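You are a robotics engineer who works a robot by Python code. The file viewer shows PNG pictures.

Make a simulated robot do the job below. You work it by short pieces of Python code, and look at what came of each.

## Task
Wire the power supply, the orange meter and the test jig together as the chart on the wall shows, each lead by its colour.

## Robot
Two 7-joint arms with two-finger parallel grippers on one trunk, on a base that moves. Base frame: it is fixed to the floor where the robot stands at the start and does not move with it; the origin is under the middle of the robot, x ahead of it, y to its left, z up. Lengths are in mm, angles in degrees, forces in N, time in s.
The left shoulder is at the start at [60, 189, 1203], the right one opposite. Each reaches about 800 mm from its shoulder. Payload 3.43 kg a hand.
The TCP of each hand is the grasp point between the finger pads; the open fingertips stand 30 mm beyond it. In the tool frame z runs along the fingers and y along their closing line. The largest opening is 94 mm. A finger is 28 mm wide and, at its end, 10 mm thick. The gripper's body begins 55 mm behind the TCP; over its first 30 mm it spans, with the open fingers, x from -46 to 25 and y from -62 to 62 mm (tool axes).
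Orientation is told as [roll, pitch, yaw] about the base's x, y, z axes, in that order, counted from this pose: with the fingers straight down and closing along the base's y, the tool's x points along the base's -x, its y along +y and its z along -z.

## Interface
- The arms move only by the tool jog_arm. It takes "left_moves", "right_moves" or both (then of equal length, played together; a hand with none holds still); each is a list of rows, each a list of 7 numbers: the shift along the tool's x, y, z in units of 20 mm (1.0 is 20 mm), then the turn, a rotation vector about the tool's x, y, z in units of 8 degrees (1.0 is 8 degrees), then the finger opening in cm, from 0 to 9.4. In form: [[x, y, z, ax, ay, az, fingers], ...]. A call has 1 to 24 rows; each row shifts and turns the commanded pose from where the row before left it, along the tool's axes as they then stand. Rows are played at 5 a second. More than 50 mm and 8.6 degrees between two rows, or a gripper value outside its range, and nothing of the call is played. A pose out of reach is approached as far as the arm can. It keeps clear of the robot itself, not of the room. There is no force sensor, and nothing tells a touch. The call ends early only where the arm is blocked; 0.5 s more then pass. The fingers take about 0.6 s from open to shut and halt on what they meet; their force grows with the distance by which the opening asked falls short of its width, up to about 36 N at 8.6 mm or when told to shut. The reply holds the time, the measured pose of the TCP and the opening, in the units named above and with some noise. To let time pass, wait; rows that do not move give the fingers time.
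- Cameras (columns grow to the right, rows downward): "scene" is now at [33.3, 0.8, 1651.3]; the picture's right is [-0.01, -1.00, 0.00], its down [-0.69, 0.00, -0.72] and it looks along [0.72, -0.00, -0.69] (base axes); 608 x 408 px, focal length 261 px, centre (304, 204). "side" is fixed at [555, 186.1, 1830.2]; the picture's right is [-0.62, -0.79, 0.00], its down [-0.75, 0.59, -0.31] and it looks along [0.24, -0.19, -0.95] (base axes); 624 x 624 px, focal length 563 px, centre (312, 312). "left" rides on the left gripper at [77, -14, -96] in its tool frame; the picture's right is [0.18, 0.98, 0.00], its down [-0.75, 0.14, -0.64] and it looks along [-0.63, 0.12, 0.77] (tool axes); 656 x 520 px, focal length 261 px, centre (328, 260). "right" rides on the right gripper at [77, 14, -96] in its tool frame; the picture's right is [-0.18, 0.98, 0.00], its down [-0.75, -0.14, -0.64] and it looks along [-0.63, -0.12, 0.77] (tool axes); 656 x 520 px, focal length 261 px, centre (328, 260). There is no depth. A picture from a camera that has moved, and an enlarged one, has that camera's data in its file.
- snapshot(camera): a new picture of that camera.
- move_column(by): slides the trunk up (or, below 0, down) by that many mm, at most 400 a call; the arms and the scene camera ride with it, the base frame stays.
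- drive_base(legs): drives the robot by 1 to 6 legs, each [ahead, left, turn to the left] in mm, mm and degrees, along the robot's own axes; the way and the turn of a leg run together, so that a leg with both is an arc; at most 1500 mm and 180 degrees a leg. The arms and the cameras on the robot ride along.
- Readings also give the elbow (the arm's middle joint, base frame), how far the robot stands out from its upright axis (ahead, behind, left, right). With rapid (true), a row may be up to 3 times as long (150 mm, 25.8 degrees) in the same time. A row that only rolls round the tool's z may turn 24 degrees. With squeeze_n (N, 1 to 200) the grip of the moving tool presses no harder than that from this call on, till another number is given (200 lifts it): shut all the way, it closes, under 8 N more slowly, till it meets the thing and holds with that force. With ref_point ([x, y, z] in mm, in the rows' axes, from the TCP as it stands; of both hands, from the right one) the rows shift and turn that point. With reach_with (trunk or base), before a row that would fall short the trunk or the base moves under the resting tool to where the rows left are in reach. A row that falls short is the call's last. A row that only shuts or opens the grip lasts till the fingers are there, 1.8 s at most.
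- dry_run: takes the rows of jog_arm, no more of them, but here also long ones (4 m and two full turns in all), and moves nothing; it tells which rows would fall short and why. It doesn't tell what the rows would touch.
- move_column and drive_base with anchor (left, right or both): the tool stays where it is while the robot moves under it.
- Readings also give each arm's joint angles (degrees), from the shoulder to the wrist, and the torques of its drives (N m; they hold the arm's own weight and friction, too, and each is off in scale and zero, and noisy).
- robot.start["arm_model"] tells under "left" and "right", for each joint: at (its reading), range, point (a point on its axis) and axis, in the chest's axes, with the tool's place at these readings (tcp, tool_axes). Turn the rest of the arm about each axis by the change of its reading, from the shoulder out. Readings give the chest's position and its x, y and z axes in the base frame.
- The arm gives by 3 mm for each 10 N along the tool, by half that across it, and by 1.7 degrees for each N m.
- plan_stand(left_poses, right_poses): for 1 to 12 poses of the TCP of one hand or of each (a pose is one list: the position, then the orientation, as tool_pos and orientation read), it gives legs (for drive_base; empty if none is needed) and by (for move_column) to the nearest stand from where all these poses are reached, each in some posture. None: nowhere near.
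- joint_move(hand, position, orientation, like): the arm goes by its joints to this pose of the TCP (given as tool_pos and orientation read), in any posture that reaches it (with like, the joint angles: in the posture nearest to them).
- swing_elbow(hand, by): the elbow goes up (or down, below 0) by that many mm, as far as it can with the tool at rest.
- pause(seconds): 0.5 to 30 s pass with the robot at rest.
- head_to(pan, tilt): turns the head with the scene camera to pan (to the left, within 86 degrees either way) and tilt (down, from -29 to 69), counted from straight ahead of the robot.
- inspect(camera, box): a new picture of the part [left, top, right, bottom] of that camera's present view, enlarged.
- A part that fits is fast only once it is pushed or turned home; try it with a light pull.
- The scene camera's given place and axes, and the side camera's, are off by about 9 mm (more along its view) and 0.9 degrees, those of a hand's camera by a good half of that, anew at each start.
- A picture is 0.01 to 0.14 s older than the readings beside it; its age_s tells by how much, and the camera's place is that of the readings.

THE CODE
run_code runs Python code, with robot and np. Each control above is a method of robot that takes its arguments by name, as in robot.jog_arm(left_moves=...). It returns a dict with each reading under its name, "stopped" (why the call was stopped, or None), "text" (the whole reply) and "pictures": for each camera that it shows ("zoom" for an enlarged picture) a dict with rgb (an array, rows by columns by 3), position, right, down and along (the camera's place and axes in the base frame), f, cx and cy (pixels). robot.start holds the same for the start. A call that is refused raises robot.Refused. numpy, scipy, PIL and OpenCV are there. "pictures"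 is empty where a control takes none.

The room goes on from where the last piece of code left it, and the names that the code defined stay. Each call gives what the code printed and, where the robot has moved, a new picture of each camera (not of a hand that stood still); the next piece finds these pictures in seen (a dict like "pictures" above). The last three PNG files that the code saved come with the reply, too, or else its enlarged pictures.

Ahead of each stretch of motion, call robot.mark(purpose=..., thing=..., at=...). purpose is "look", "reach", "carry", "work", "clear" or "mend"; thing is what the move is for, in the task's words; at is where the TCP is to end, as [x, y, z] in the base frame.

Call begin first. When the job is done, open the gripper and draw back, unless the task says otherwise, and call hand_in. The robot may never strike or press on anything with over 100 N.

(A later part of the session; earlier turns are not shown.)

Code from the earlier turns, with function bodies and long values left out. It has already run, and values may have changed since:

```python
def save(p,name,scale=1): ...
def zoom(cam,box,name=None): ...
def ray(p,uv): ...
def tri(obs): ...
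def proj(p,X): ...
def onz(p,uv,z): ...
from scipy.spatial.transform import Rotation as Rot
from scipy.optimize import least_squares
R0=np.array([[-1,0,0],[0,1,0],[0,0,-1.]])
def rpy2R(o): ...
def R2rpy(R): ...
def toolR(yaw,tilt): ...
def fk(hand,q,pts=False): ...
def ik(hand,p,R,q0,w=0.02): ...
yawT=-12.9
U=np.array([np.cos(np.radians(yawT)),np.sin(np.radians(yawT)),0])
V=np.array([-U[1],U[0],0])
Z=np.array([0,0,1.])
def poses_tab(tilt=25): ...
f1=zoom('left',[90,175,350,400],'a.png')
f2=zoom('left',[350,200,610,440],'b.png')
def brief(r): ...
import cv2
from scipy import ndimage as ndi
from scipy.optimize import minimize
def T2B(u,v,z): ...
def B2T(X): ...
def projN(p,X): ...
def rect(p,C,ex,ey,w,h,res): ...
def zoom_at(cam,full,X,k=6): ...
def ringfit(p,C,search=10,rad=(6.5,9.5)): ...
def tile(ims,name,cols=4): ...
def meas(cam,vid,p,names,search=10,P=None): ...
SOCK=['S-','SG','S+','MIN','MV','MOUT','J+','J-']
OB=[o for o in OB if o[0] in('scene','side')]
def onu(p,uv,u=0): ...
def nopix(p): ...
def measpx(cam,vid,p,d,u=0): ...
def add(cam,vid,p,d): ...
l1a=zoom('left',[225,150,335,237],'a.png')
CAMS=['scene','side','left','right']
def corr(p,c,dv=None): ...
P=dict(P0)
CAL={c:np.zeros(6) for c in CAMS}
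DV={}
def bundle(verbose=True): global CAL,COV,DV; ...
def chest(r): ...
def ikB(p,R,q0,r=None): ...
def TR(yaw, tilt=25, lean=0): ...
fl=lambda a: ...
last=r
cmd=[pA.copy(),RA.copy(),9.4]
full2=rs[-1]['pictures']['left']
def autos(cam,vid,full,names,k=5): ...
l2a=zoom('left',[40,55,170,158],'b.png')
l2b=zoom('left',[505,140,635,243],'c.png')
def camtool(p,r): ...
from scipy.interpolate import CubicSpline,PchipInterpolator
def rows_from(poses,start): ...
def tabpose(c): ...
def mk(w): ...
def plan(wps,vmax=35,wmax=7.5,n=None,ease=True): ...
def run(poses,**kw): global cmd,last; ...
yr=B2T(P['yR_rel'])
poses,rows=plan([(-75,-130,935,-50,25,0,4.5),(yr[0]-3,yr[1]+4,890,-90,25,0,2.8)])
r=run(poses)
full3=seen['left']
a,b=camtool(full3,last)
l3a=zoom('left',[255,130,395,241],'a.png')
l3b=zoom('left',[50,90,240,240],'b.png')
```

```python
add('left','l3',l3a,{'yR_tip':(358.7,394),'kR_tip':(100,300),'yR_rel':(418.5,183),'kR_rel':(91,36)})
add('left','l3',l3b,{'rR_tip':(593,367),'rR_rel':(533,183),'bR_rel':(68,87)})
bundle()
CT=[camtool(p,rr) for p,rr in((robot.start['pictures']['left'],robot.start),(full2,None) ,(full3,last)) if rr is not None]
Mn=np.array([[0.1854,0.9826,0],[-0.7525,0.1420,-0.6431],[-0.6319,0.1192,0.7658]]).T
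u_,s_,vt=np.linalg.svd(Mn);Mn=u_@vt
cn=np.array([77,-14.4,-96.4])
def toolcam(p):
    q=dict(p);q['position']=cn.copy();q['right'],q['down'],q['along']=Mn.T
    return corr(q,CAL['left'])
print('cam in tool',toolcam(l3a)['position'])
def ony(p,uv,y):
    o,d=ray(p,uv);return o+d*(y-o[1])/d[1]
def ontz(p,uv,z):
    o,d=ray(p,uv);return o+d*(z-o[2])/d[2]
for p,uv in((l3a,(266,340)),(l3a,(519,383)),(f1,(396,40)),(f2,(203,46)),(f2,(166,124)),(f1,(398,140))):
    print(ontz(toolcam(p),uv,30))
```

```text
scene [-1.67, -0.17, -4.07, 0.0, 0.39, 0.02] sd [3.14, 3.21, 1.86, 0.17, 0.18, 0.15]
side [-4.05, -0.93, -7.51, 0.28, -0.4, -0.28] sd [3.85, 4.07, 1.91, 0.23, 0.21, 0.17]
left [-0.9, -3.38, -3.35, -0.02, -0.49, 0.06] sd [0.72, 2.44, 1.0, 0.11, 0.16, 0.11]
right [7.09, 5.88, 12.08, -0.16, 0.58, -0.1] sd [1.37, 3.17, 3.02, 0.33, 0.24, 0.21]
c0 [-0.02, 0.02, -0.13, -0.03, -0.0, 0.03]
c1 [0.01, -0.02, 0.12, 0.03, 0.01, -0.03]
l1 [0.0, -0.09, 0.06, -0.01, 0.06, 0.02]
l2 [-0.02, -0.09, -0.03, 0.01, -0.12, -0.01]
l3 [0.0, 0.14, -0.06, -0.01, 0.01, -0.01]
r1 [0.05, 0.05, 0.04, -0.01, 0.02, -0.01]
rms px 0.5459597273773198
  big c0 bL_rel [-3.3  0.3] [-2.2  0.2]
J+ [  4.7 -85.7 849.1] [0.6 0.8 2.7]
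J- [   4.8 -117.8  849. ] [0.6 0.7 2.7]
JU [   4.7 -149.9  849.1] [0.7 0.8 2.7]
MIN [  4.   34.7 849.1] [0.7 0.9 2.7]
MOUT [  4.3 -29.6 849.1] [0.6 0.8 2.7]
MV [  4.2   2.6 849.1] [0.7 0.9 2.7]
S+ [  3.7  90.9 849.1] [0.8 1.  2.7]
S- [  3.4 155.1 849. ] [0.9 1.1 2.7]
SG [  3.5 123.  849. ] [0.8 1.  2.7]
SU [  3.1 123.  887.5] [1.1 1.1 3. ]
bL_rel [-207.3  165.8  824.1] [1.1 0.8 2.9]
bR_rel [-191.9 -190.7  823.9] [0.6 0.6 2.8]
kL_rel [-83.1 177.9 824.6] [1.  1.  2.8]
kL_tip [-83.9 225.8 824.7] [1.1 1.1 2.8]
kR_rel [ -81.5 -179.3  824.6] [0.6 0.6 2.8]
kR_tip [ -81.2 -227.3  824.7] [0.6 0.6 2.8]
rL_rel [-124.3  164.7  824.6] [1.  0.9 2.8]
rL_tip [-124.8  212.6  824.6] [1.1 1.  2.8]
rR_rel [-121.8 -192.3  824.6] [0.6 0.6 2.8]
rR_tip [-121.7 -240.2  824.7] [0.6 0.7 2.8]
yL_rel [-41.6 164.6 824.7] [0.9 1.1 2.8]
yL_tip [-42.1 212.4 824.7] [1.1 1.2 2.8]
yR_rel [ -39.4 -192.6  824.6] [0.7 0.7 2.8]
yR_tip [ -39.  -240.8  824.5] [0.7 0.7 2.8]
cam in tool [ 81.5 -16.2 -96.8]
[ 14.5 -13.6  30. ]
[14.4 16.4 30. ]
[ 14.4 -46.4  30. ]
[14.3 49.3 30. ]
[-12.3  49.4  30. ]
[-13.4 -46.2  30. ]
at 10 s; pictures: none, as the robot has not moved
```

```python
import inspect as _i
FING=[(l3a,(266,340),28.0,-1,1),(l3a,(519,383),28.0,1,1),(f1,(396,40),94.1,-1,1),(f2,(203,46),94.1,1,1),(f2,(166,124),94.1,1,-1),(f1,(398,140),94.1,-1,-1)]
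FING=[(nopix(p),)+tuple(x) for p,*x in FING]
FP=np.array([14.,1.,30.])
def bundle(verbose=True):
    global CAL,DV,COV,FP
    names=sorted({o[3] for o in OB});views=sorted({o[1] for o in OB if o[0]!='side'})
    ni={n:i for i,n in enumerate(names)};vi={v:i for i,v in enumerate(views)}
    x0=np.r_[np.concatenate([CAL[c] for c in CAMS]),np.concatenate([DV.get(v,np.zeros(6)) for v in views]),np.concatenate([P[n] for n in names]),FP,0,0,0]
    nv=24+6*len(views)
    Ms=np.array([np.array([o[2]['right'],o[2]['down'],o[2]['along']],float).T for o in OB]);u_,s_,vt=np.linalg.svd(Ms);Ms=u_@vt
    ps=np.array([o[2]['position'] for o in OB],float);fs=np.array([o[2]['f'] for o in OB]);cs=np.array([(o[2]['cx'],o[2]['cy']) for o in OB]);uv=np.array([o[4] for o in OB])
    ci=np.array([CAMS.index(o[0]) for o in OB]);vv=np.array([vi.get(o[1],-1) for o in OB]);pi=np.array([ni[o[3]] for o in OB])
    sg=np.array([(0.5 if o[3] in SOCK else 1.2) for o in OB])
    def res(x,raw=False):
        C=x[:24].reshape(4,6);D=np.vstack([x[24:nv].reshape(-1,6),np.zeros(6)]);X=x[nv:-6].reshape(-1,3);F=x[-6:-3];dn=x[-3:]
        c=C[ci]+D[vv]
        pos=ps+np.einsum('nij,nj->ni',Ms,c[:,:3]);M2=Ms@Rot.from_rotvec(np.radians(c[:,3:])).as_matrix()
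        w=np.einsum('nji,nj->ni',M2,X[pi]-pos)
        e=cs+fs[:,None]*w[:,:2]/w[:,2:]-uv
        if raw: return e,e*w[:,2:]/fs[:,None]
        sig=np.sqrt(sg**2+(0.08*fs/w[:,2])**2)
        out=[(e/sig[:,None]).ravel()]
        for i,cn_ in enumerate(CAMS):
            s=np.array([5,5,8,.55,.55,.55]) if i<2 else np.array([3,3,4,.35,.35,.35])
            out.append(C[i]/s)
        out.append((D[:-1]/np.array([.4,.4,.4,.08,.08,.08])).ravel())
        zs=np.array([X[ni[n],2] for n in SOCK+['JU']]);out.append((zs-zs.mean())/.1)
        zs=np.array([X[ni[n],2] for n in names if n[0] in'ykr' and n[2:] in('_tip','_rel')]);out.append((zs-zs.mean())/.3)
        cp=cn+dn+Mn@C[2,:3];Mc=Mn@Rot.from_rotvec(np.radians(C[2,3:])).as_matrix()
        for p,q,gap,sy,sx in FING:
            w=Mc.T@(np.array([sx*F[0],sy*(gap/2+F[1]),F[2]])-cp)
            out.append((np.array([p['cx'],p['cy']])+p['f']*w[:2]/w[2]-q)*w[2]/p['f']/.3)
        out.append((F-np.array([13.7,.8,30]))/np.array([.5,.5,.5]));out.append(dn/.3)
        return np.concatenate(out)
    s=least_squares(res,x0,loss='soft_l1',x_scale='jac');x=s.x
    COV=np.linalg.inv(s.jac.T@s.jac);sd=np.sqrt(np.diag(COV));FP=x[-6:-3]
    CAL={c:x[6*i:6*i+6] for i,c in enumerate(CAMS)};DV={v:x[24+6*i:30+6*i] for v,i in vi.items()}
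    for n,i in ni.items(): P[n]=x[nv+3*i:nv+3*i+3]
    if verbose:
        for i,c in enumerate(CAMS): print(c,np.round(CAL[c],2).tolist(),'sd',np.round(sd[6*i:6*i+6],2).tolist())
        for v in views: print(v,np.round(DV[v],2).tolist())
        print('finger',x[-6:])
        e,emm=res(x,True);print('rms px',np.sqrt((e**2).mean()))
        for o,a,b in zip(OB,e,emm):
            if np.abs(a).max()>2.5: print('  big',o[1],o[3],a,b)
        for n,i in ni.items(): print(n,B2T(P[n]),sd[nv+3*i:nv+3*i+3])
bundle()
def boxedges(C,ax,a0,a1,w,h,up=Z):
    ax=ax/np.linalg.norm(ax);sd=np.cross(up,ax);sd/=np.linalg.norm(sd);up=np.cross(ax,sd)
    c=[C+ax*a+sd*b*w/2+up*d*h/2 for a in(a0,a1) for b in(-1,1) for d in(-1,1)]
    return [(c[i],c[j]) for i in range(8) for j in range(i) if bin(i^j).count('1')==1]
def draw(p,edges,col=(0,255,255),im=None,k=1):
    im=cv2.resize(p['rgb'],None,fx=k,fy=k,interpolation=cv2.INTER_CUBIC) if im is None else im
    for a,b in edges:
        A=(proj(p,a)*k-.5)*16;B=(proj(p,b)*k-.5)*16
        cv2.line(im,(int(A[0]),int(A[1])),(int(B[0]),int(B[1])),col,1,cv2.LINE_AA,4)
    return im
def cc(p,cam,vid=None): return corr(p,CAL[cam],DV.get(vid))
ims=[]
for p,vid in((l3a,'l3'),(l2a,'l2'),(l1a,'l1')):
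    E=[]
    for n in(('yR','kR') if vid!='l1' else('yL','kL','rL')):
        ax=P[n+'_tip']-P[n+'_rel'];ax[2]=0
        E+=boxedges(P[n+'_tip'],ax,-40,-14,12,12)+boxedges(P[n+'_tip'],ax,-14,0,4,0.01)
    ims.append(draw(cc(p,'left',vid),E))
tile(ims,'a.png',3)
```

```text
scene [-1.68, -0.28, -2.7, -0.02, 0.44, 0.11] sd [3.16, 2.93, 1.71, 0.16, 0.18, 0.11]
side [-2.73, -1.25, -6.22, 0.28, -0.42, -0.16] sd [3.56, 4.09, 1.49, 0.23, 0.19, 0.11]
left [-1.97, -2.75, -3.34, 0.02, -0.57, 0.15] sd [0.56, 0.56, 0.62, 0.11, 0.14, 0.08]
right [7.42, 5.8, 11.34, -0.14, 0.48, -0.02] sd [1.3, 2.79, 2.32, 0.32, 0.22, 0.19]
c0 [-0.03, -0.01, -0.1, -0.0, -0.01, 0.03]
c1 [0.02, 0.01, 0.09, 0.0, 0.02, -0.03]
l1 [-0.03, -0.08, 0.15, -0.02, 0.09, 0.04]
l2 [0.28, -0.14, -0.31, 0.04, -0.09, -0.02]
l3 [0.17, 0.36, 0.13, -0.03, 0.03, -0.02]
r1 [0.05, 0.05, 0.04, -0.01, 0.02, -0.0]
finger [13.6  0.9 30.   0.  -0.3  0. ]
rms px 0.5581745307707497
  big s0 yL_tip [-0.2  2.5] [-0.1  1. ]
  big c0 bL_rel [-3.4  0.3] [-2.2  0.2]
J+ [  4.  -86.5 849.8] [0.6 0.6 0.8]
J- [   4.1 -118.6  849.8] [0.6 0.6 0.8]
JU [   3.9 -150.6  849.8] [0.6 0.7 0.9]
MIN [  3.6  33.6 849.8] [0.7 0.6 0.9]
MOUT [  3.8 -30.5 849.9] [0.6 0.6 0.8]
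MV [  3.7   1.6 849.8] [0.6 0.6 0.9]
S+ [  3.4  89.7 849.8] [0.7 0.6 0.9]
S- [  3.2 153.8 849.8] [0.8 0.7 0.9]
SG [  3.3 121.7 849.8] [0.7 0.6 0.9]
SU [  2.8 121.7 888.3] [1.  0.7 1.7]
bL_rel [-207.   164.9  825.1] [0.8 0.6 1.5]
bR_rel [-192.3 -190.9  824.8] [0.6 0.6 0.9]
kL_rel [-83.  176.8 825.5] [0.8 0.7 0.9]
kL_tip [-83.8 224.6 825.6] [0.9 0.7 0.9]
kR_rel [ -82.2 -179.6  825.6] [0.5 0.6 0.9]
kR_tip [ -82.  -227.5  825.7] [0.6 0.7 0.9]
rL_rel [-124.2  163.6  825.6] [0.8 0.6 0.9]
rL_tip [-124.6  211.5  825.5] [0.8 0.7 0.9]
rR_rel [-122.5 -192.6  825.5] [0.5 0.6 0.9]
rR_tip [-122.4 -240.4  825.6] [0.6 0.7 0.9]
yL_rel [-41.6 163.4 825.6] [0.8 0.7 0.9]
yL_tip [-42.1 211.  825.6] [0.9 0.7 0.9]
yR_rel [ -40.2 -193.1  825.5] [0.6 0.7 0.9]
yR_tip [ -39.9 -241.1  825.5] [0.6 0.8 0.9]
at 10 s; pictures: a.png
```

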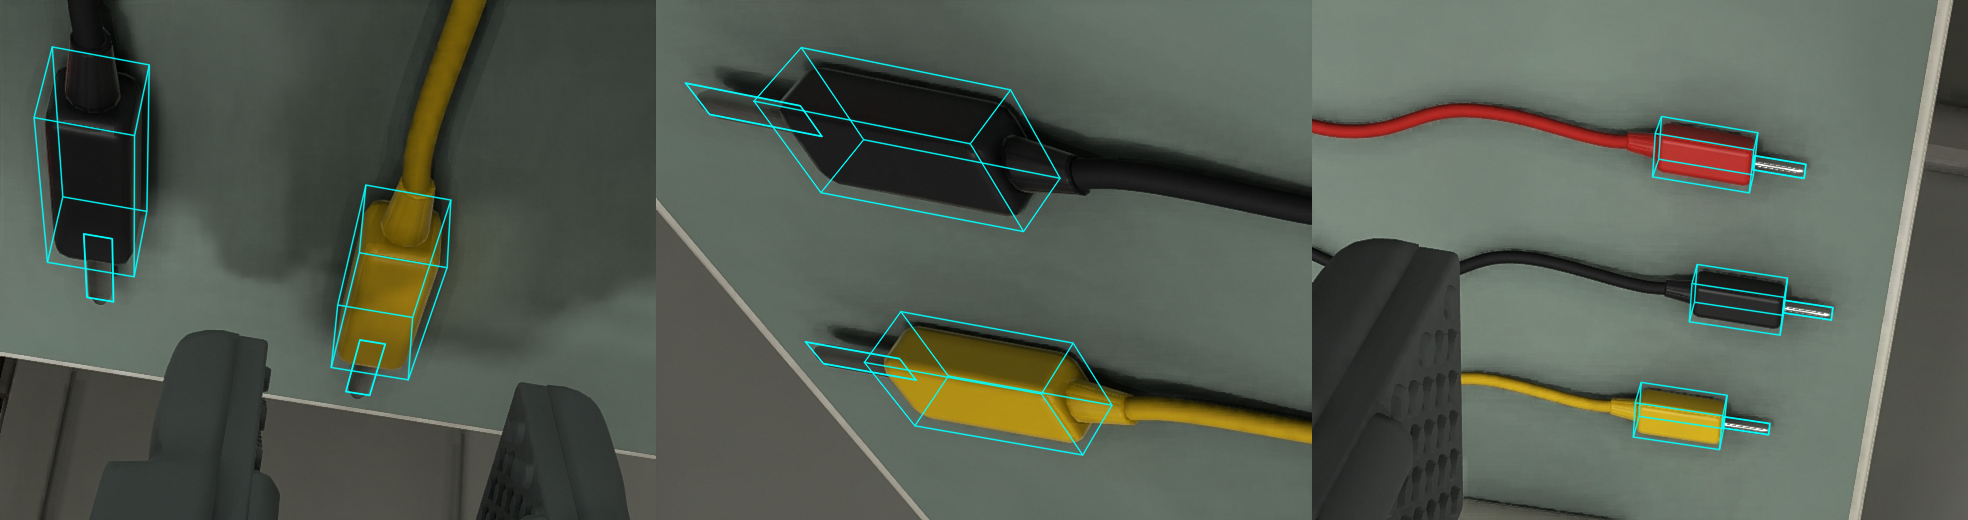

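```python
def toolfrom(p):
    M=np.array([p['right'],p['down'],p['along']],float).T;u_,s_,vt=np.linalg.svd(M);M=u_@vt
    R=M@Mn.T;return np.array(p['position'])-R@cn,R
def snap():
    p=robot.snapshot(camera='left')['pictures']['left'];t,R=toolfrom(p)
    print(' from picture',np.round(tabpose([t,R,0])[:6],2).tolist());return p
t,R=toolfrom(full3);print(tabpose([t,R,0]),tabpose(cmd))
t,R=toolfrom(full2);print(tabpose([t,R,0]))
tip=B2T(P['yR_tip'])
G=np.array([tip[0]-.3,tip[1]+41.9,854.8,-89.7,25,0,2.2])
poses,rows=plan([G],vmax=14)
r=run(poses)
full4=snap()
l4a=zoom('left',[275,140,395,235],'a.png')
```

```text
[ -42.9 -188.5  889.9  -90.    25.    -0.     0. ] [ -42.8 -189.2  890.   -90.    25.     0.     2.8]
[-104.3  -25.4  944.8    0.2   24.8   -0.1    0. ]
t 11.6 rows 4 stop None 
 cmd [ -40.2 -199.2  854.8  -89.7   25.    -0.     2.2] 
 meas [ -40.8 -199.4  855.3  -89.7   24.8    0.    22.3] q [-13.1, 85.6, 0.8, 72.3, -120.2, -28.3, 48.1] tq [-2.45, -16.39, -8.69, -2.71, 0.0, -0.54, 0.17] chest z 1292.4
 from picture [-39.13, -198.97, 854.92, -89.71, 24.8, 0.12]
at 12 s; pictures: scene, left, side, a.png
```

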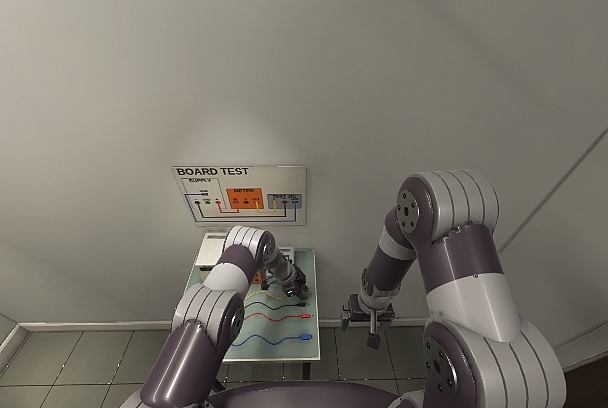

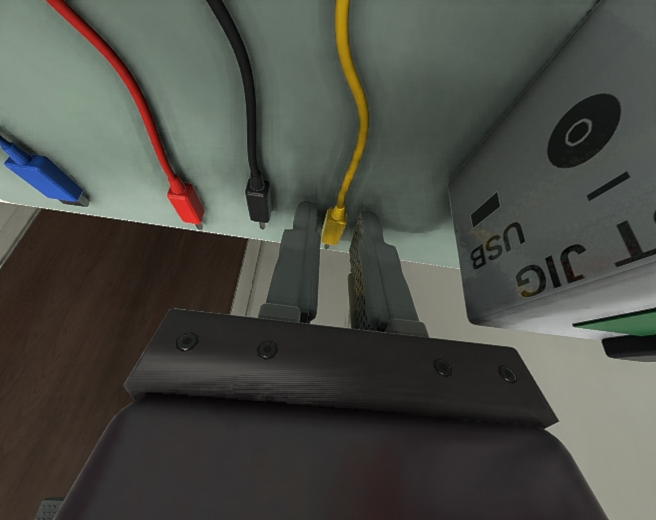

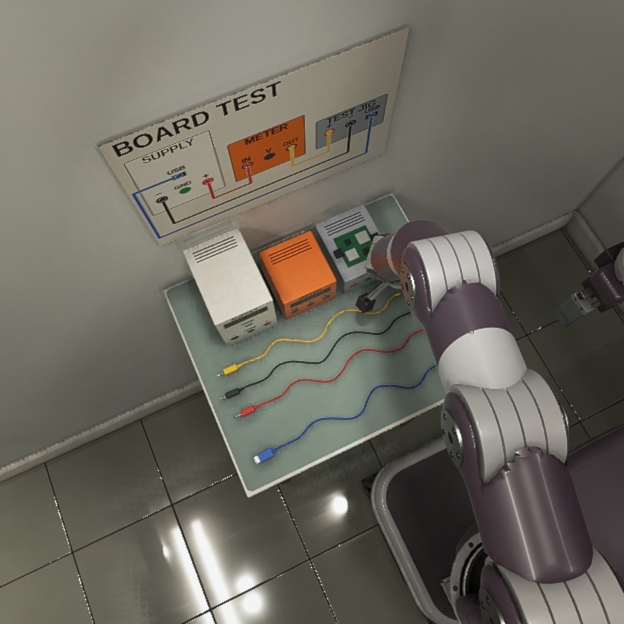

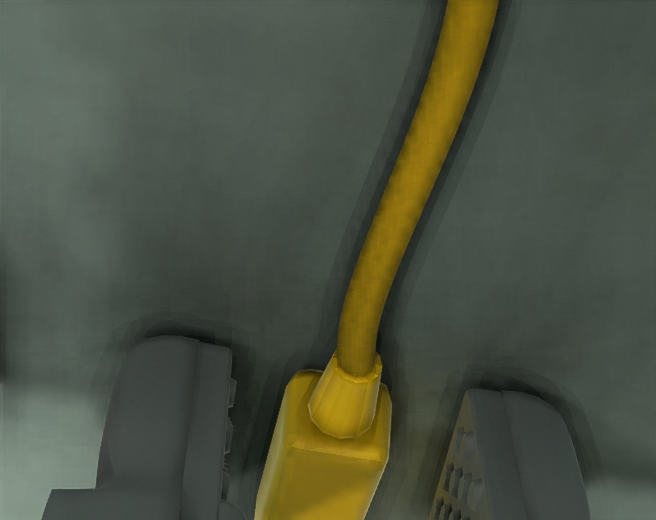

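```python
l4b=zoom('left',[280,180,390,267],'a.png')
def grip(g,**kw): return run([[cmd[0].copy(),cmd[1].copy(),g]],**kw)
r=grip(0)
full5=snap()
l5b=zoom('left',[280,180,390,267],'b.png')
```

```text
t 12.2 rows 1 stop None 
 cmd [ -40.2 -199.2  854.8  -89.7   25.    -0.     0. ] 
 meas [ -40.8 -199.5  855.5  -89.7   24.8   -0.1    9.9] q [-13.1, 85.6, 0.7, 72.2, -120.5, -28.4, 48.5] tq [-2.21, -16.92, -8.43, -2.86, 0.18, -0.36, 0.09] chest z 1292.4
 from picture [-39.18, -199.25, 855.06, -89.72, 24.78, 0.03]
at 12 s; pictures: scene, left, side, a.png, b.png
```

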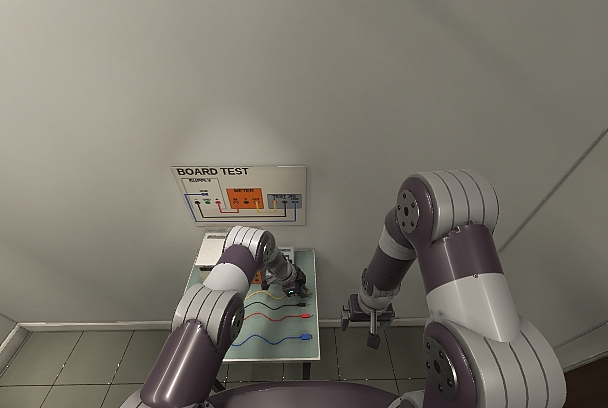

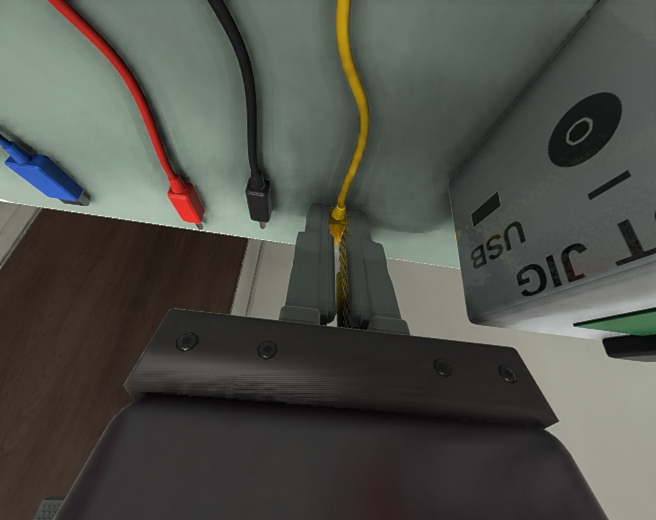

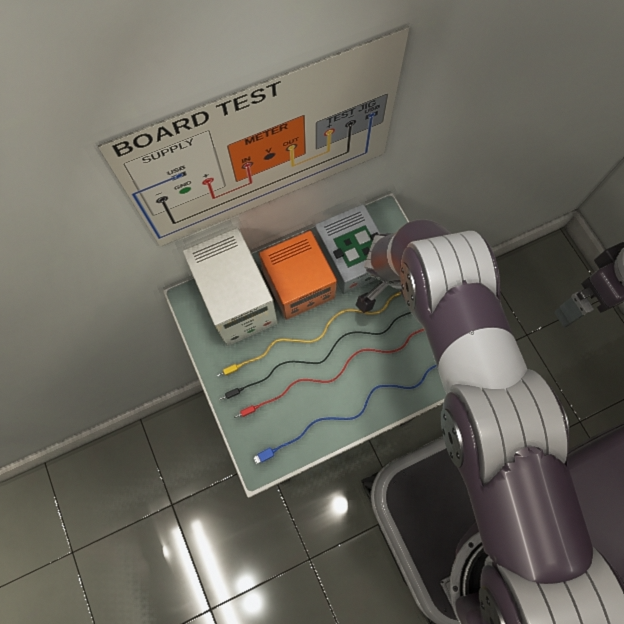

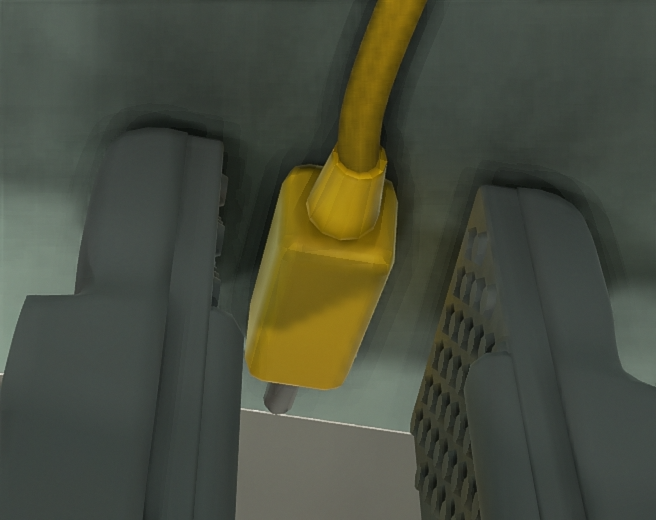

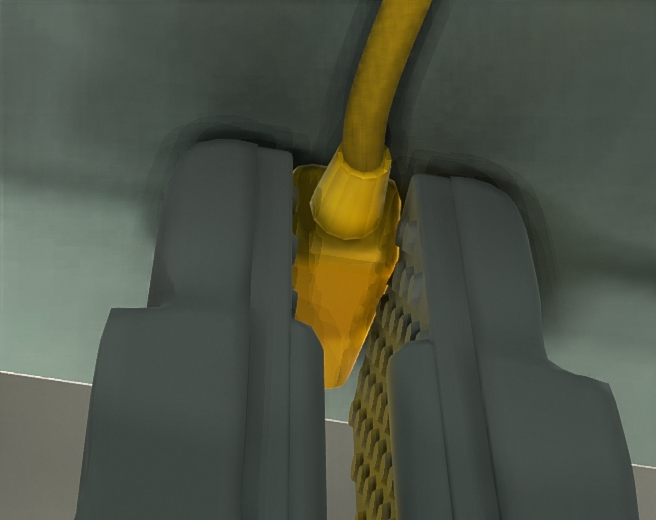

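```python
vis=[];autos('left','l4',full4,['J-'],4)
l4c=zoom('left',[160,160,290,263]);l4d=zoom('left',[0,125,130,228]);l4e=zoom('left',[430,160,560,263])
for z in(l4c,l4d,l4e):
    for k in('position','right','down','along'): z[k]=full4[k]
o=OB[-1]
for k in('position','right','down','along'): o[2][k]=full4[k]
ju=rect(cc(l4e,'left'),P['JU'],-V,-Z,30,24,.05)
save(l4c,'a.png');save(l4d,'b.png');tile([l4e['rgb'],ju],'c.png')
```

```text
left l4 J- [   4.1 -118.   851.4] 7.95 13.0
at 12 s; pictures: a.png, b.png, c.png
```

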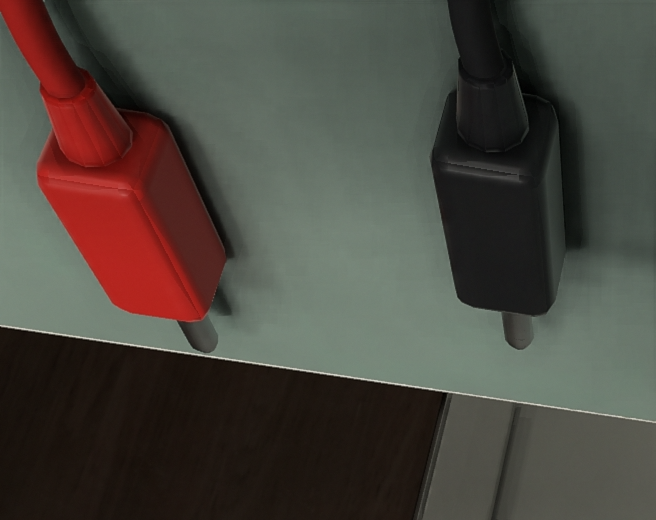

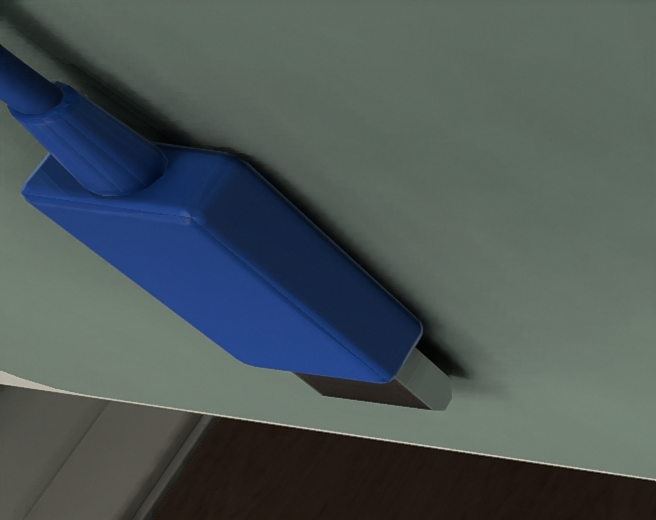

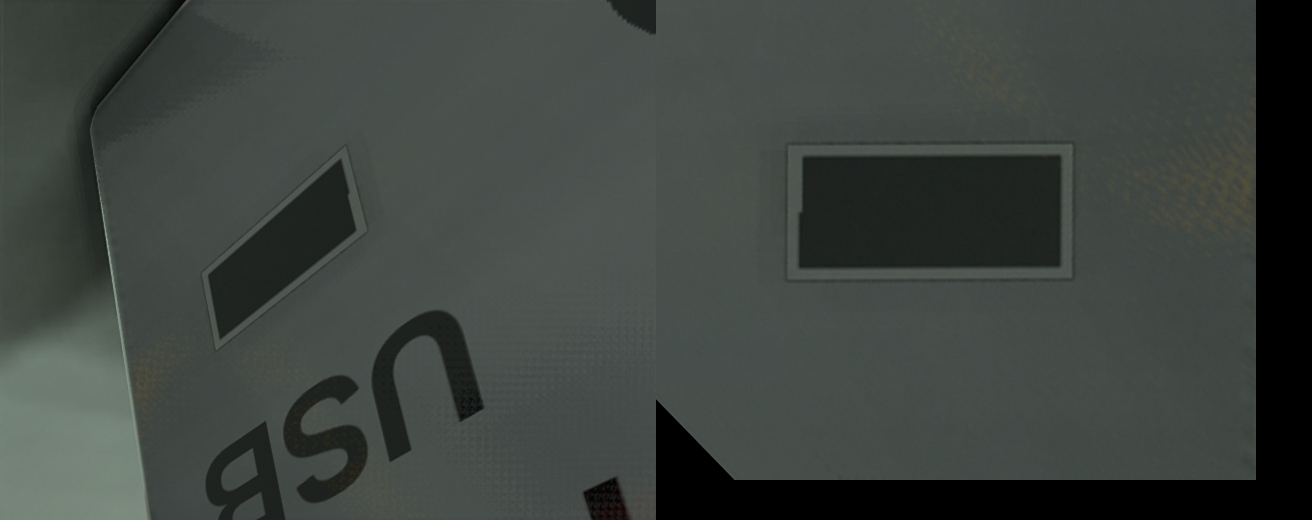

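```python
add('left','l4',l4c,{'kR_tip':(519.5,344),'rR_tip':(204.5,347),'kR_rel':(486,61),'rR_rel':(65,80)})
add('left','l4',l4d,{'bR_rel':(41,96)})
add('left','l4',l4b,{'yR_rel':(360.5,157),'yR_tip':(279,408)})
def quadc(a,b,c,d):
    h=lambda p:np.r_[p,1.];x=np.cross(np.cross(h(a),h(c)),np.cross(h(b),h(d)));return x[:2]/x[2]
add('left','l4',l4e,{'JU':quadc((346,145),(368,231),(216,349),(202,273))})
bundle()
def toolcorr(p,vid):
    q=cc(p,'left',vid);Mc=Mn@Rot.from_rotvec(np.radians(CAL['left'][3:])).as_matrix();cp=cn+Mn@CAL['left'][:3]
    R=np.array([q['right'],q['down'],q['along']]).T@Mc.T
    return q['position']-R@cp,R
t4,R4=toolcorr(full4,'l4');print('tool',np.round(tabpose([t4,R4,0]),2).tolist())
tipT=R4.T@(P['yR_tip']-t4);relT=R4.T@(P['yR_rel']-t4);print(np.round(tipT,2).tolist(),np.round(relT,2).tolist())
for vid,f in(('l2',full2),('l3',full3)):
    t,R=toolcorr(f,vid);print(vid,np.round(tabpose([t,R,0]),2).tolist())
```

```text
scene [-1.5, -0.29, -2.87, -0.0, 0.43, 0.07] sd [3.09, 2.93, 1.6, 0.16, 0.17, 0.11]
side [-3.44, -1.2, -6.27, 0.31, -0.39, -0.21] sd [3.65, 4.09, 1.4, 0.23, 0.2, 0.11]
left [-2.01, -2.84, -3.05, 0.01, -0.59, 0.1] sd [0.49, 0.55, 0.58, 0.1, 0.13, 0.08]
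right [6.63, 5.85, 11.98, -0.22, 0.56, -0.07] sd [1.26, 3.0, 2.35, 0.35, 0.22, 0.19]
c0 [-0.02, 0.0, -0.11, -0.01, -0.0, 0.03]
c1 [0.01, -0.0, 0.1, 0.01, 0.01, -0.03]
l1 [-0.01, -0.1, 0.16, -0.03, 0.11, 0.04]
l2 [0.21, -0.09, -0.23, 0.02, -0.06, -0.01]
l3 [0.76, 0.34, 0.08, -0.06, 0.1, 0.03]
l4 [-0.31, -0.01, 0.03, 0.05, -0.07, -0.16]
r1 [0.05, 0.05, 0.04, -0.01, 0.02, -0.0]
finger [13.6  0.9 30.   0.  -0.2 -0. ]
rms px 0.5926753271148201
  big c0 bL_rel [-3.3  0.2] [-2.2  0.2]
J+ [  4.6 -86.6 849.7] [0.6 0.6 0.7]
J- [   4.7 -118.6  849.7] [0.6 0.6 0.7]
JU [   4.4 -150.8  849.7] [0.6 0.6 0.7]
MIN [  4.1  33.6 849.7] [0.6 0.6 0.7]
MOUT [  4.4 -30.6 849.7] [0.6 0.5 0.7]
MV [  4.3   1.6 849.7] [0.6 0.5 0.7]
S+ [  3.9  89.7 849.7] [0.7 0.6 0.7]
S- [  3.6 153.8 849.7] [0.8 0.6 0.7]
SG [  3.7 121.8 849.7] [0.7 0.6 0.7]
SU [  3.3 121.7 888.2] [1.  0.7 1.6]
bL_rel [-206.7  164.8  824.8] [0.8 0.6 1.5]
bR_rel [-191.7 -191.3  824.2] [0.6 0.6 0.8]
kL_rel [-82.7 176.7 825.3] [0.8 0.6 0.8]
kL_tip [-83.5 224.5 825.4] [0.9 0.6 0.8]
kR_rel [ -81.5 -179.9  825.3] [0.5 0.5 0.8]
kR_tip [ -81.3 -227.8  825.5] [0.5 0.6 0.8]
rL_rel [-123.9  163.6  825.4] [0.8 0.6 0.8]
rL_tip [-124.2  211.4  825.4] [0.8 0.6 0.8]
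rR_rel [-121.9 -192.7  825.2] [0.5 0.5 0.8]
rR_tip [-121.7 -240.7  825.4] [0.6 0.6 0.8]
yL_rel [-41.2 163.4 825.5] [0.8 0.6 0.8]
yL_tip [-41.7 211.  825.5] [0.9 0.6 0.8]
yR_rel [ -39.6 -193.3  825.5] [0.6 0.6 0.8]
yR_tip [ -39.1 -241.3  825.4] [0.6 0.7 0.8]
tool [-39.6, -199.03, 854.81, -89.7, 24.77, -0.06, 0.0]
[-26.09, 0.28, 44.48] [17.49, 0.03, 24.17]
l2 [-104.57, -25.38, 944.73, 0.1, 24.84, -0.13, 0.0]
l3 [-41.84, -188.62, 890.22, -89.91, 25.01, 0.07, 0.0]
at 12 s; pictures: none, as the robot has not moved
```

```python
tipT=tipT+np.array([0,.17,0])
YP=0.15
def wp_for(tipB,tipT,yaw=YP,tilt=25,lean=0,g=0):
    R=TR(yaw,tilt,lean);return np.r_[B2T(tipB-R@tipT),yaw,tilt,lean,g]
pre=wp_for(P['J+']-5*U,tipT);print(pre)
robot.mark(purpose='carry',thing='yellow lead, to test jig +',at=fl(T2B(*wp_for(P['J+']+14.5*U,tipT)[:3])))
poses,rows=plan([(-43,-194,872,-85,25,0,0),(-56,-140,886,-45,25,0,0),(pre[0]-9,pre[1]-4,pre[2]+1,-4,25,0,0),pre],vmax=25)
print(len(rows),robot.dry_run(left_moves=rows)['text'])
r=run(poses);full6=snap()
l6a=zoom('left',[260,170,420,297],'a.png')
```

```text
[-42.8 -87.1 879.    0.1  25.    0.    0. ]
14 every row is in reach
t 15.4 rows 14 stop None 
 cmd [-42.8 -87.1 879.    0.2  25.    0.    0. ] 
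 meas [-43.9 -87.3 879.5   0.2  24.8   0.    9.9] q [-12.3, 58.2, 37.2, 77.2, 17.2, -17.7, -5.1] tq [-2.31, -14.88, -7.58, -1.7, -0.2, -0.7, 0.1] chest z 1295.3
 from picture [-41.55, -87.65, 878.1, 0.1, 24.7, -0.01]
at 15 s; pictures: scene, left, side, a.png
```

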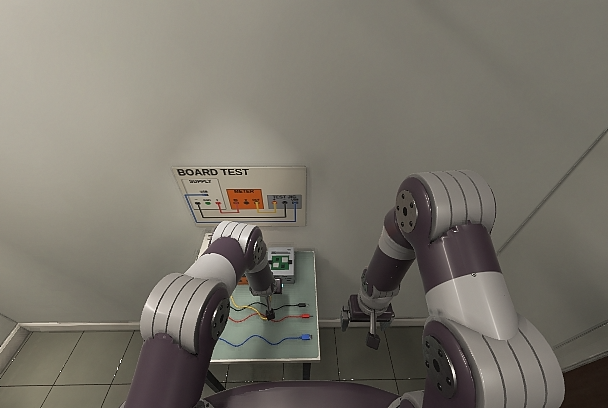

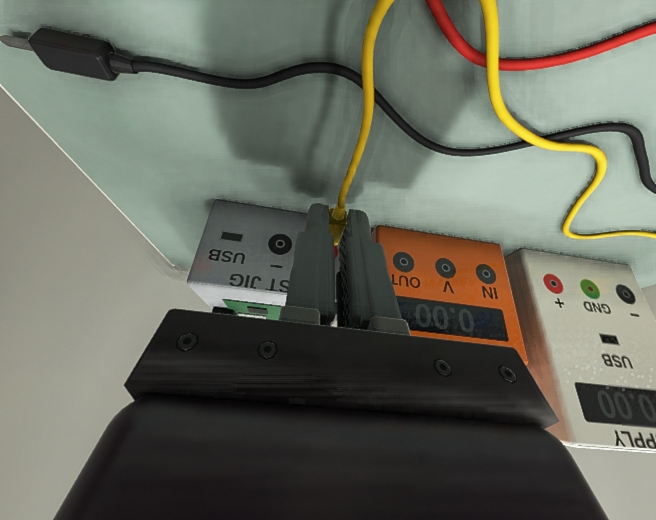

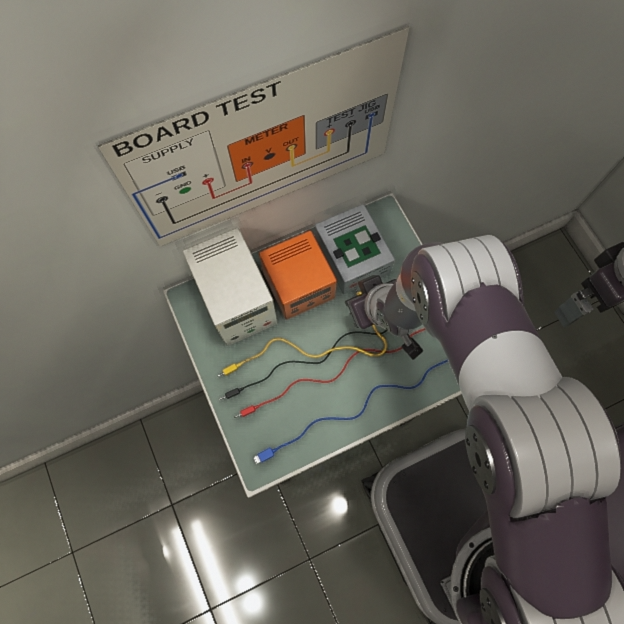

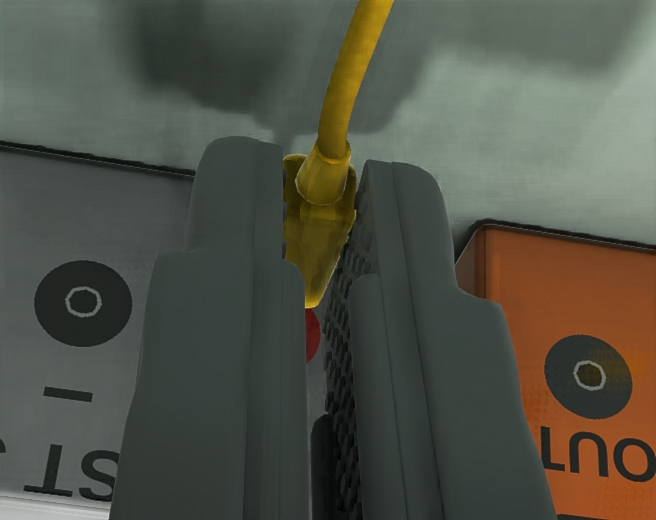

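```python
def rectfit(p,C,search=4,w=13.0,h=5.6):
    res=.1;W=2*(search+11)
    im=rect(p,C,-V,-Z,W,W,res).astype(np.float32);g=cv2.GaussianBlur(im.mean(2),(0,0),2)
    gx=cv2.Sobel(g,cv2.CV_32F,1,0);gy=cv2.Sobel(g,cv2.CV_32F,0,1);c0=(g.shape[0]-1)/2
    tt=np.linspace(-.4,.4,17);m=lambda G,xs,ys:ndi.map_coordinates(G,[ys+0*tt,xs+0*tt],order=1).mean()
    def sc(x):
        a,b=x[2]/res/2,x[3]/res/2
        return -(m(gx,x[0]+a,x[1]+tt*2*b)-m(gx,x[0]-a,x[1]+tt*2*b)+m(gy,x[0]+tt*2*a,x[1]+b)-m(gy,x[0]+tt*2*a,x[1]-b))
    S=int(search/res);_,i,j=min((sc((c0+i,c0+j,w,h)),i,j) for i in range(-S,S+1,3) for j in range(-S,S+1,3))
    x0=np.array([c0+i,c0+j,w,h]);s=minimize(sc,x0,method='Nelder-Mead',options=dict(initial_simplex=x0+np.vstack([np.zeros(4),np.diag([2,2,.2,.2])])))
    x=s.x;v=np.clip(im,0,255).astype(np.uint8).copy()
    cv2.rectangle(v,(int(x[0]-x[2]/res/2),int(x[1]-x[3]/res/2)),(int(x[0]+x[2]/res/2),int(x[1]+x[3]/res/2)),(0,255,255),1)
    return C-V*(x[0]-c0)*res-Z*(x[1]-c0)*res,x[2],-s.fun,cv2.resize(v,None,fx=.57,fy=.57,interpolation=cv2.INTER_AREA)
def autos(cam,vid,full,names,k=5,store=True):
    out=[]
    for n in names:
        z=zoom_at(cam,corr(full,CAL[cam]),P[n],k)
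        for q in('position','right','down','along'): z[q]=full[q]
        zc=corr(z,CAL[cam])
        Xc,rad,sc,v=(rectfit if n in('SU','JU') else ringfit)(zc,P[n],5)
        cv2.putText(v,f'{cam} {n}',(2,12),0,.45,(255,255,0),1);vis.append(v)
        out.append((cam,vid,nopix(z),n,proj(zc,Xc)));print(' ',vid,n,B2T(Xc)-B2T(P[n]),round(rad,2),round(sc,1))
    if store: OB.extend(out)
    return out
vis=[];autos('left','l6',full6,['JU','J-','MOUT','MV','MIN','S+','SG','S-','SU'])
tile(vis,'a.png',5)
bundle(False)
print(np.round(CAL['left'],2).tolist(),np.round(DV['l6'],2).tolist())
for n in SOCK+['JU','SU']: print(n,np.round(B2T(P[n]),2).tolist())
t4,R4=toolcorr(full4,'l4');tipT=R4.T@(P['yR_tip']-t4)+np.array([0,.17,0]);print(np.round(tipT,2).tolist())
t6,R6=toolcorr(full6,'l6');print('tool',np.round(tabpose([t6,R6,0]),2).tolist())
print('tip - socket',np.round(B2T(t6+R6@tipT)-B2T(P['J+']),2).tolist())
l6b=zoom('left',[280,180,390,267]);tile([l5b['rgb'],l6b['rgb']],'b.png')
```

```text
l6 JU [-0.  -0.1 -1.2] 13.2 291.2
  l6 J- [-0.  -0.2 -1.2] 8.06 12.5
  l6 MOUT [-0.  -0.1 -1.2] 8.1 13.1
  l6 MV [-0.  -0.  -1.2] 8.08 13.3
  l6 MIN [-0.   0.1 -1.2] 8.15 13.7
  l6 S+ [-0.   0.1 -1.3] 8.08 14.5
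  l6 SG [ 0.   0.3 -1.3] 8.08 14.7
  l6 S- [ 0.   0.5 -1.3] 8.13 16.4
  l6 SU [ 0.   0.1 -1.5] 13.4 368.7
[-1.94, -2.87, -2.96, -0.0, -0.61, 0.11] [0.03, 0.68, -0.15, -0.05, -0.02, 0.01]
S- [3.76, 153.86, 849.41]
SG [3.9, 121.79, 849.38]
S+ [4.04, 89.67, 849.38]
MIN [4.27, 33.6, 849.4]
MV [4.41, 1.53, 849.4]
MOUT [4.52, -30.63, 849.41]
J+ [4.74, -86.65, 849.41]
J- [4.84, -118.71, 849.39]
JU [4.54, -150.85, 849.4]
SU [3.57, 121.77, 887.51]
[-26.21, 0.48, 44.64]
tool [-41.35, -87.56, 878.87, 0.09, 24.75, -0.0, 0.0]
tip - socket [-3.6, -0.36, -0.09]
at 15 s; pictures: a.png, b.png
```

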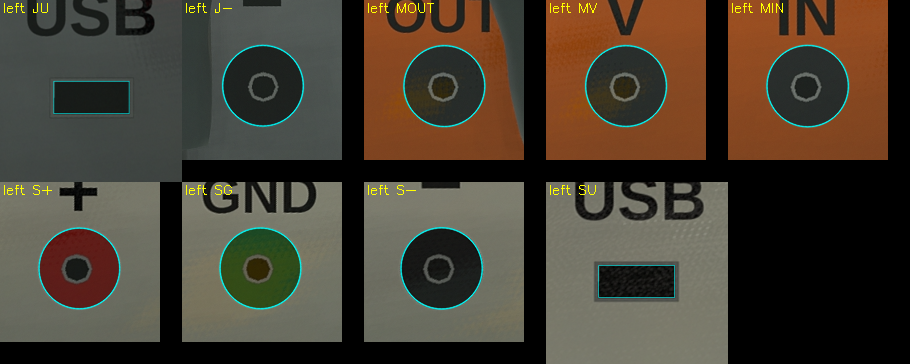

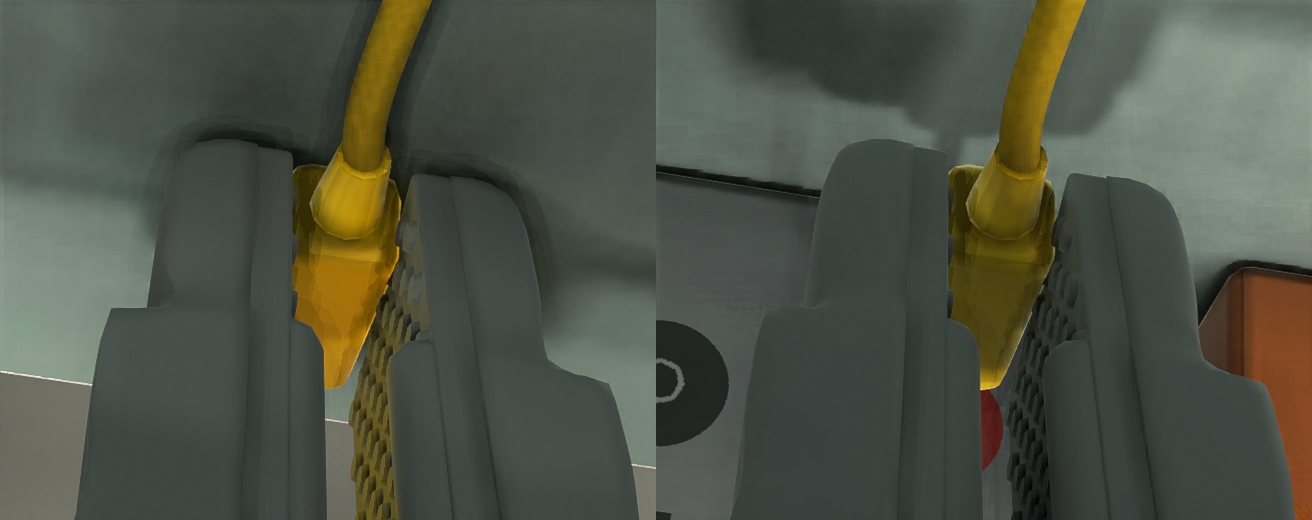

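```python
PV={}
def locate(full,names,vid,extra=[],show=False):
    global vis
    vis=[];import io,contextlib
    with contextlib.redirect_stdout(io.StringIO()): obs=autos('left',vid,full,names,store=False)
    obs=obs+extra
    def res(d,raw=False):
        e=[]
        for o in obs:
            q=corr(o[2],CAL['left'],d);w=(P[o[3]]-q['position'])@q['along']
            e.append((proj(q,P[o[3]])-o[4])*w/q['f'])
        if raw: return np.array(e)
        return np.r_[np.ravel(e)/.1,d/np.array([1,1,1,.2,.2,.2])]
    s=least_squares(res,np.zeros(6),loss='soft_l1');DV[vid]=s.x;PV[vid]=obs
    t,R=toolcorr(full,vid)
    print(' located',np.round(tabpose([t,R,0])[:6],2).tolist(),'dv',np.round(s.x,2).tolist(),'\n  res',{o[3]:np.round(e,2).tolist() for o,e in zip(obs,res(s.x,True))})
    if show: tile(vis,'v.png',9)
    return t,R
def shift(du=0,dv=0,dz=0,n=2,g=None,**kw):
    p0=cmd[0].copy();d=du*U+dv*V+dz*Z
    return run([[p0+d*(i+1)/n,cmd[1].copy(),cmd[2] if g is None else g] for i in range(n)],**kw)
robot.mark(purpose='work',thing='yellow lead, press into test jig +',at=fl(T2B(*wp_for(P['J+']+14.5*U,tipT)[:3])))
p0=cmd[0].copy()
r=run([[p0+2*U+.35*V+.1*Z,cmd[1],0],[p0+5*U+.35*V+.1*Z,cmd[1],0],[p0+8*U+.36*V+.1*Z,cmd[1],0]])
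full7=snap();t7,R7=locate(full7,['JU','J-','MOUT','MV','MIN','S+','SG','SU'],'l7')
print('tip - socket',np.round(B2T(t7+R7@tipT)-B2T(P['J+']),2).tolist())
l7b=zoom('left',[280,180,390,267]);tile([l6b['rgb'],l7b['rgb']],'b.png')
```

```text
t 16.3 rows 3 stop None 
 cmd [-34.8 -86.8 879.1   0.2  25.    0.    0. ] 
 meas [-37.3 -87.5 878.4   0.1  24.7   0.    9.9] q [-12.0, 59.0, 36.1, 76.3, 18.0, -16.5, -6.3] tq [-2.21, -15.19, -8.88, -2.87, -0.3, -0.82, 0.19] chest z 1295.3
 from picture [-34.61, -87.34, 879.21, -0.09, 24.54, 0.08]
 located [-35.05, -86.75, 879.02, 0.01, 24.55, 0.02] dv [0.52, -0.28, -0.24, -0.01, 0.06, -0.1] 
  res {'JU': [-0.02, -0.0], 'J-': [0.03, 0.01], 'MOUT': [0.0, 0.01], 'MV': [0.0, -0.0], 'MIN': [-0.02, -0.03], 'S+': [0.0, 0.02], 'SG': [-0.01, 0.0], 'SU': [0.01, -0.01]}
tip - socket [2.6, 0.4, -0.1]
at 16 s; pictures: scene, left, side, b.png
```

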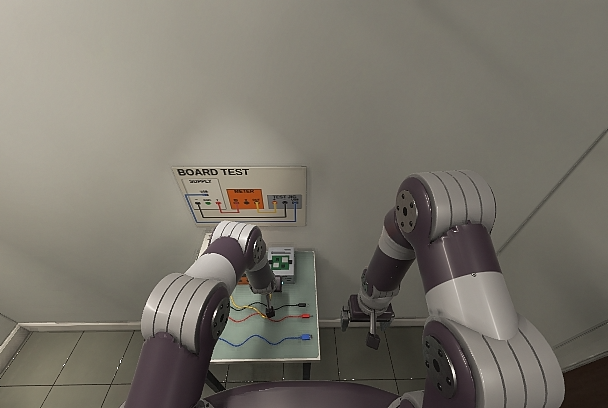

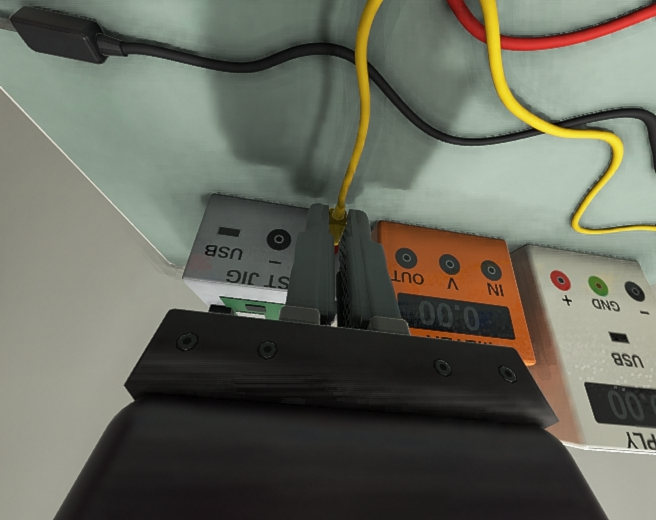

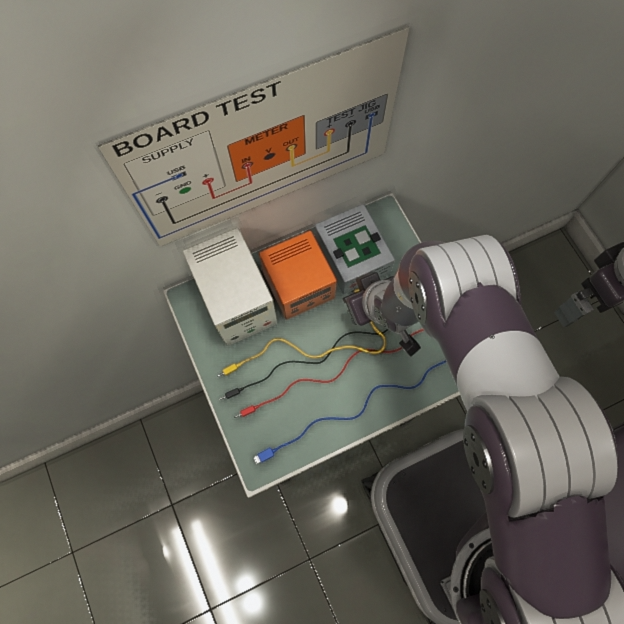

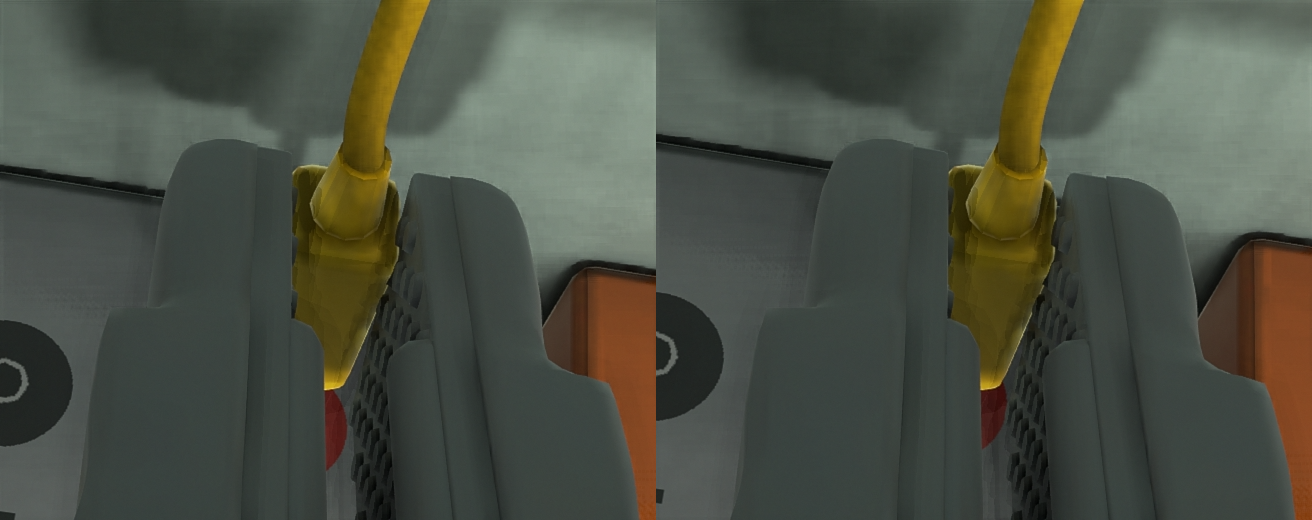

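```python
r=shift(du=12.5,dv=-.2,n=4)
full8=snap();t8,R8=locate(full8,['JU','J-','MOUT','MV','MIN','S+','SG'],'l8')
print('tip - socket',np.round(B2T(t8+R8@tipT)-B2T(P['J+']),2).tolist())
l8b=zoom('left',[280,180,390,267]);tile([l7b['rgb'],l8b['rgb']],'b.png')
```

```text
t 17.6 rows 4 stop None 
 cmd [-22.3 -87.  879.1   0.2  25.    0.    0. ] 
 meas [-26.9 -87.3 880.3   0.1  24.4  -0.1   9.9] q [-11.6, 60.6, 34.1, 74.8, 19.7, -14.3, -8.5] tq [-1.91, -17.38, -11.16, -5.34, -0.18, -2.02, 0.06] chest z 1296.1
 from picture [-25.18, -86.05, 880.22, 0.04, 24.4, 0.06]
 located [-25.43, -86.74, 879.13, -0.03, 24.32, 0.01] dv [-0.4, -0.98, 0.17, 0.09, -0.07, -0.0] 
  res {'JU': [-0.03, -0.0], 'J-': [0.06, -0.0], 'MOUT': [-0.03, 0.0], 'MV': [0.0, 0.0], 'MIN': [-0.0, -0.02], 'S+': [-0.01, 0.01], 'SG': [0.01, -0.0]}
tip - socket [12.1, 0.37, -0.16]
at 18 s; pictures: scene, left, side, b.png
```

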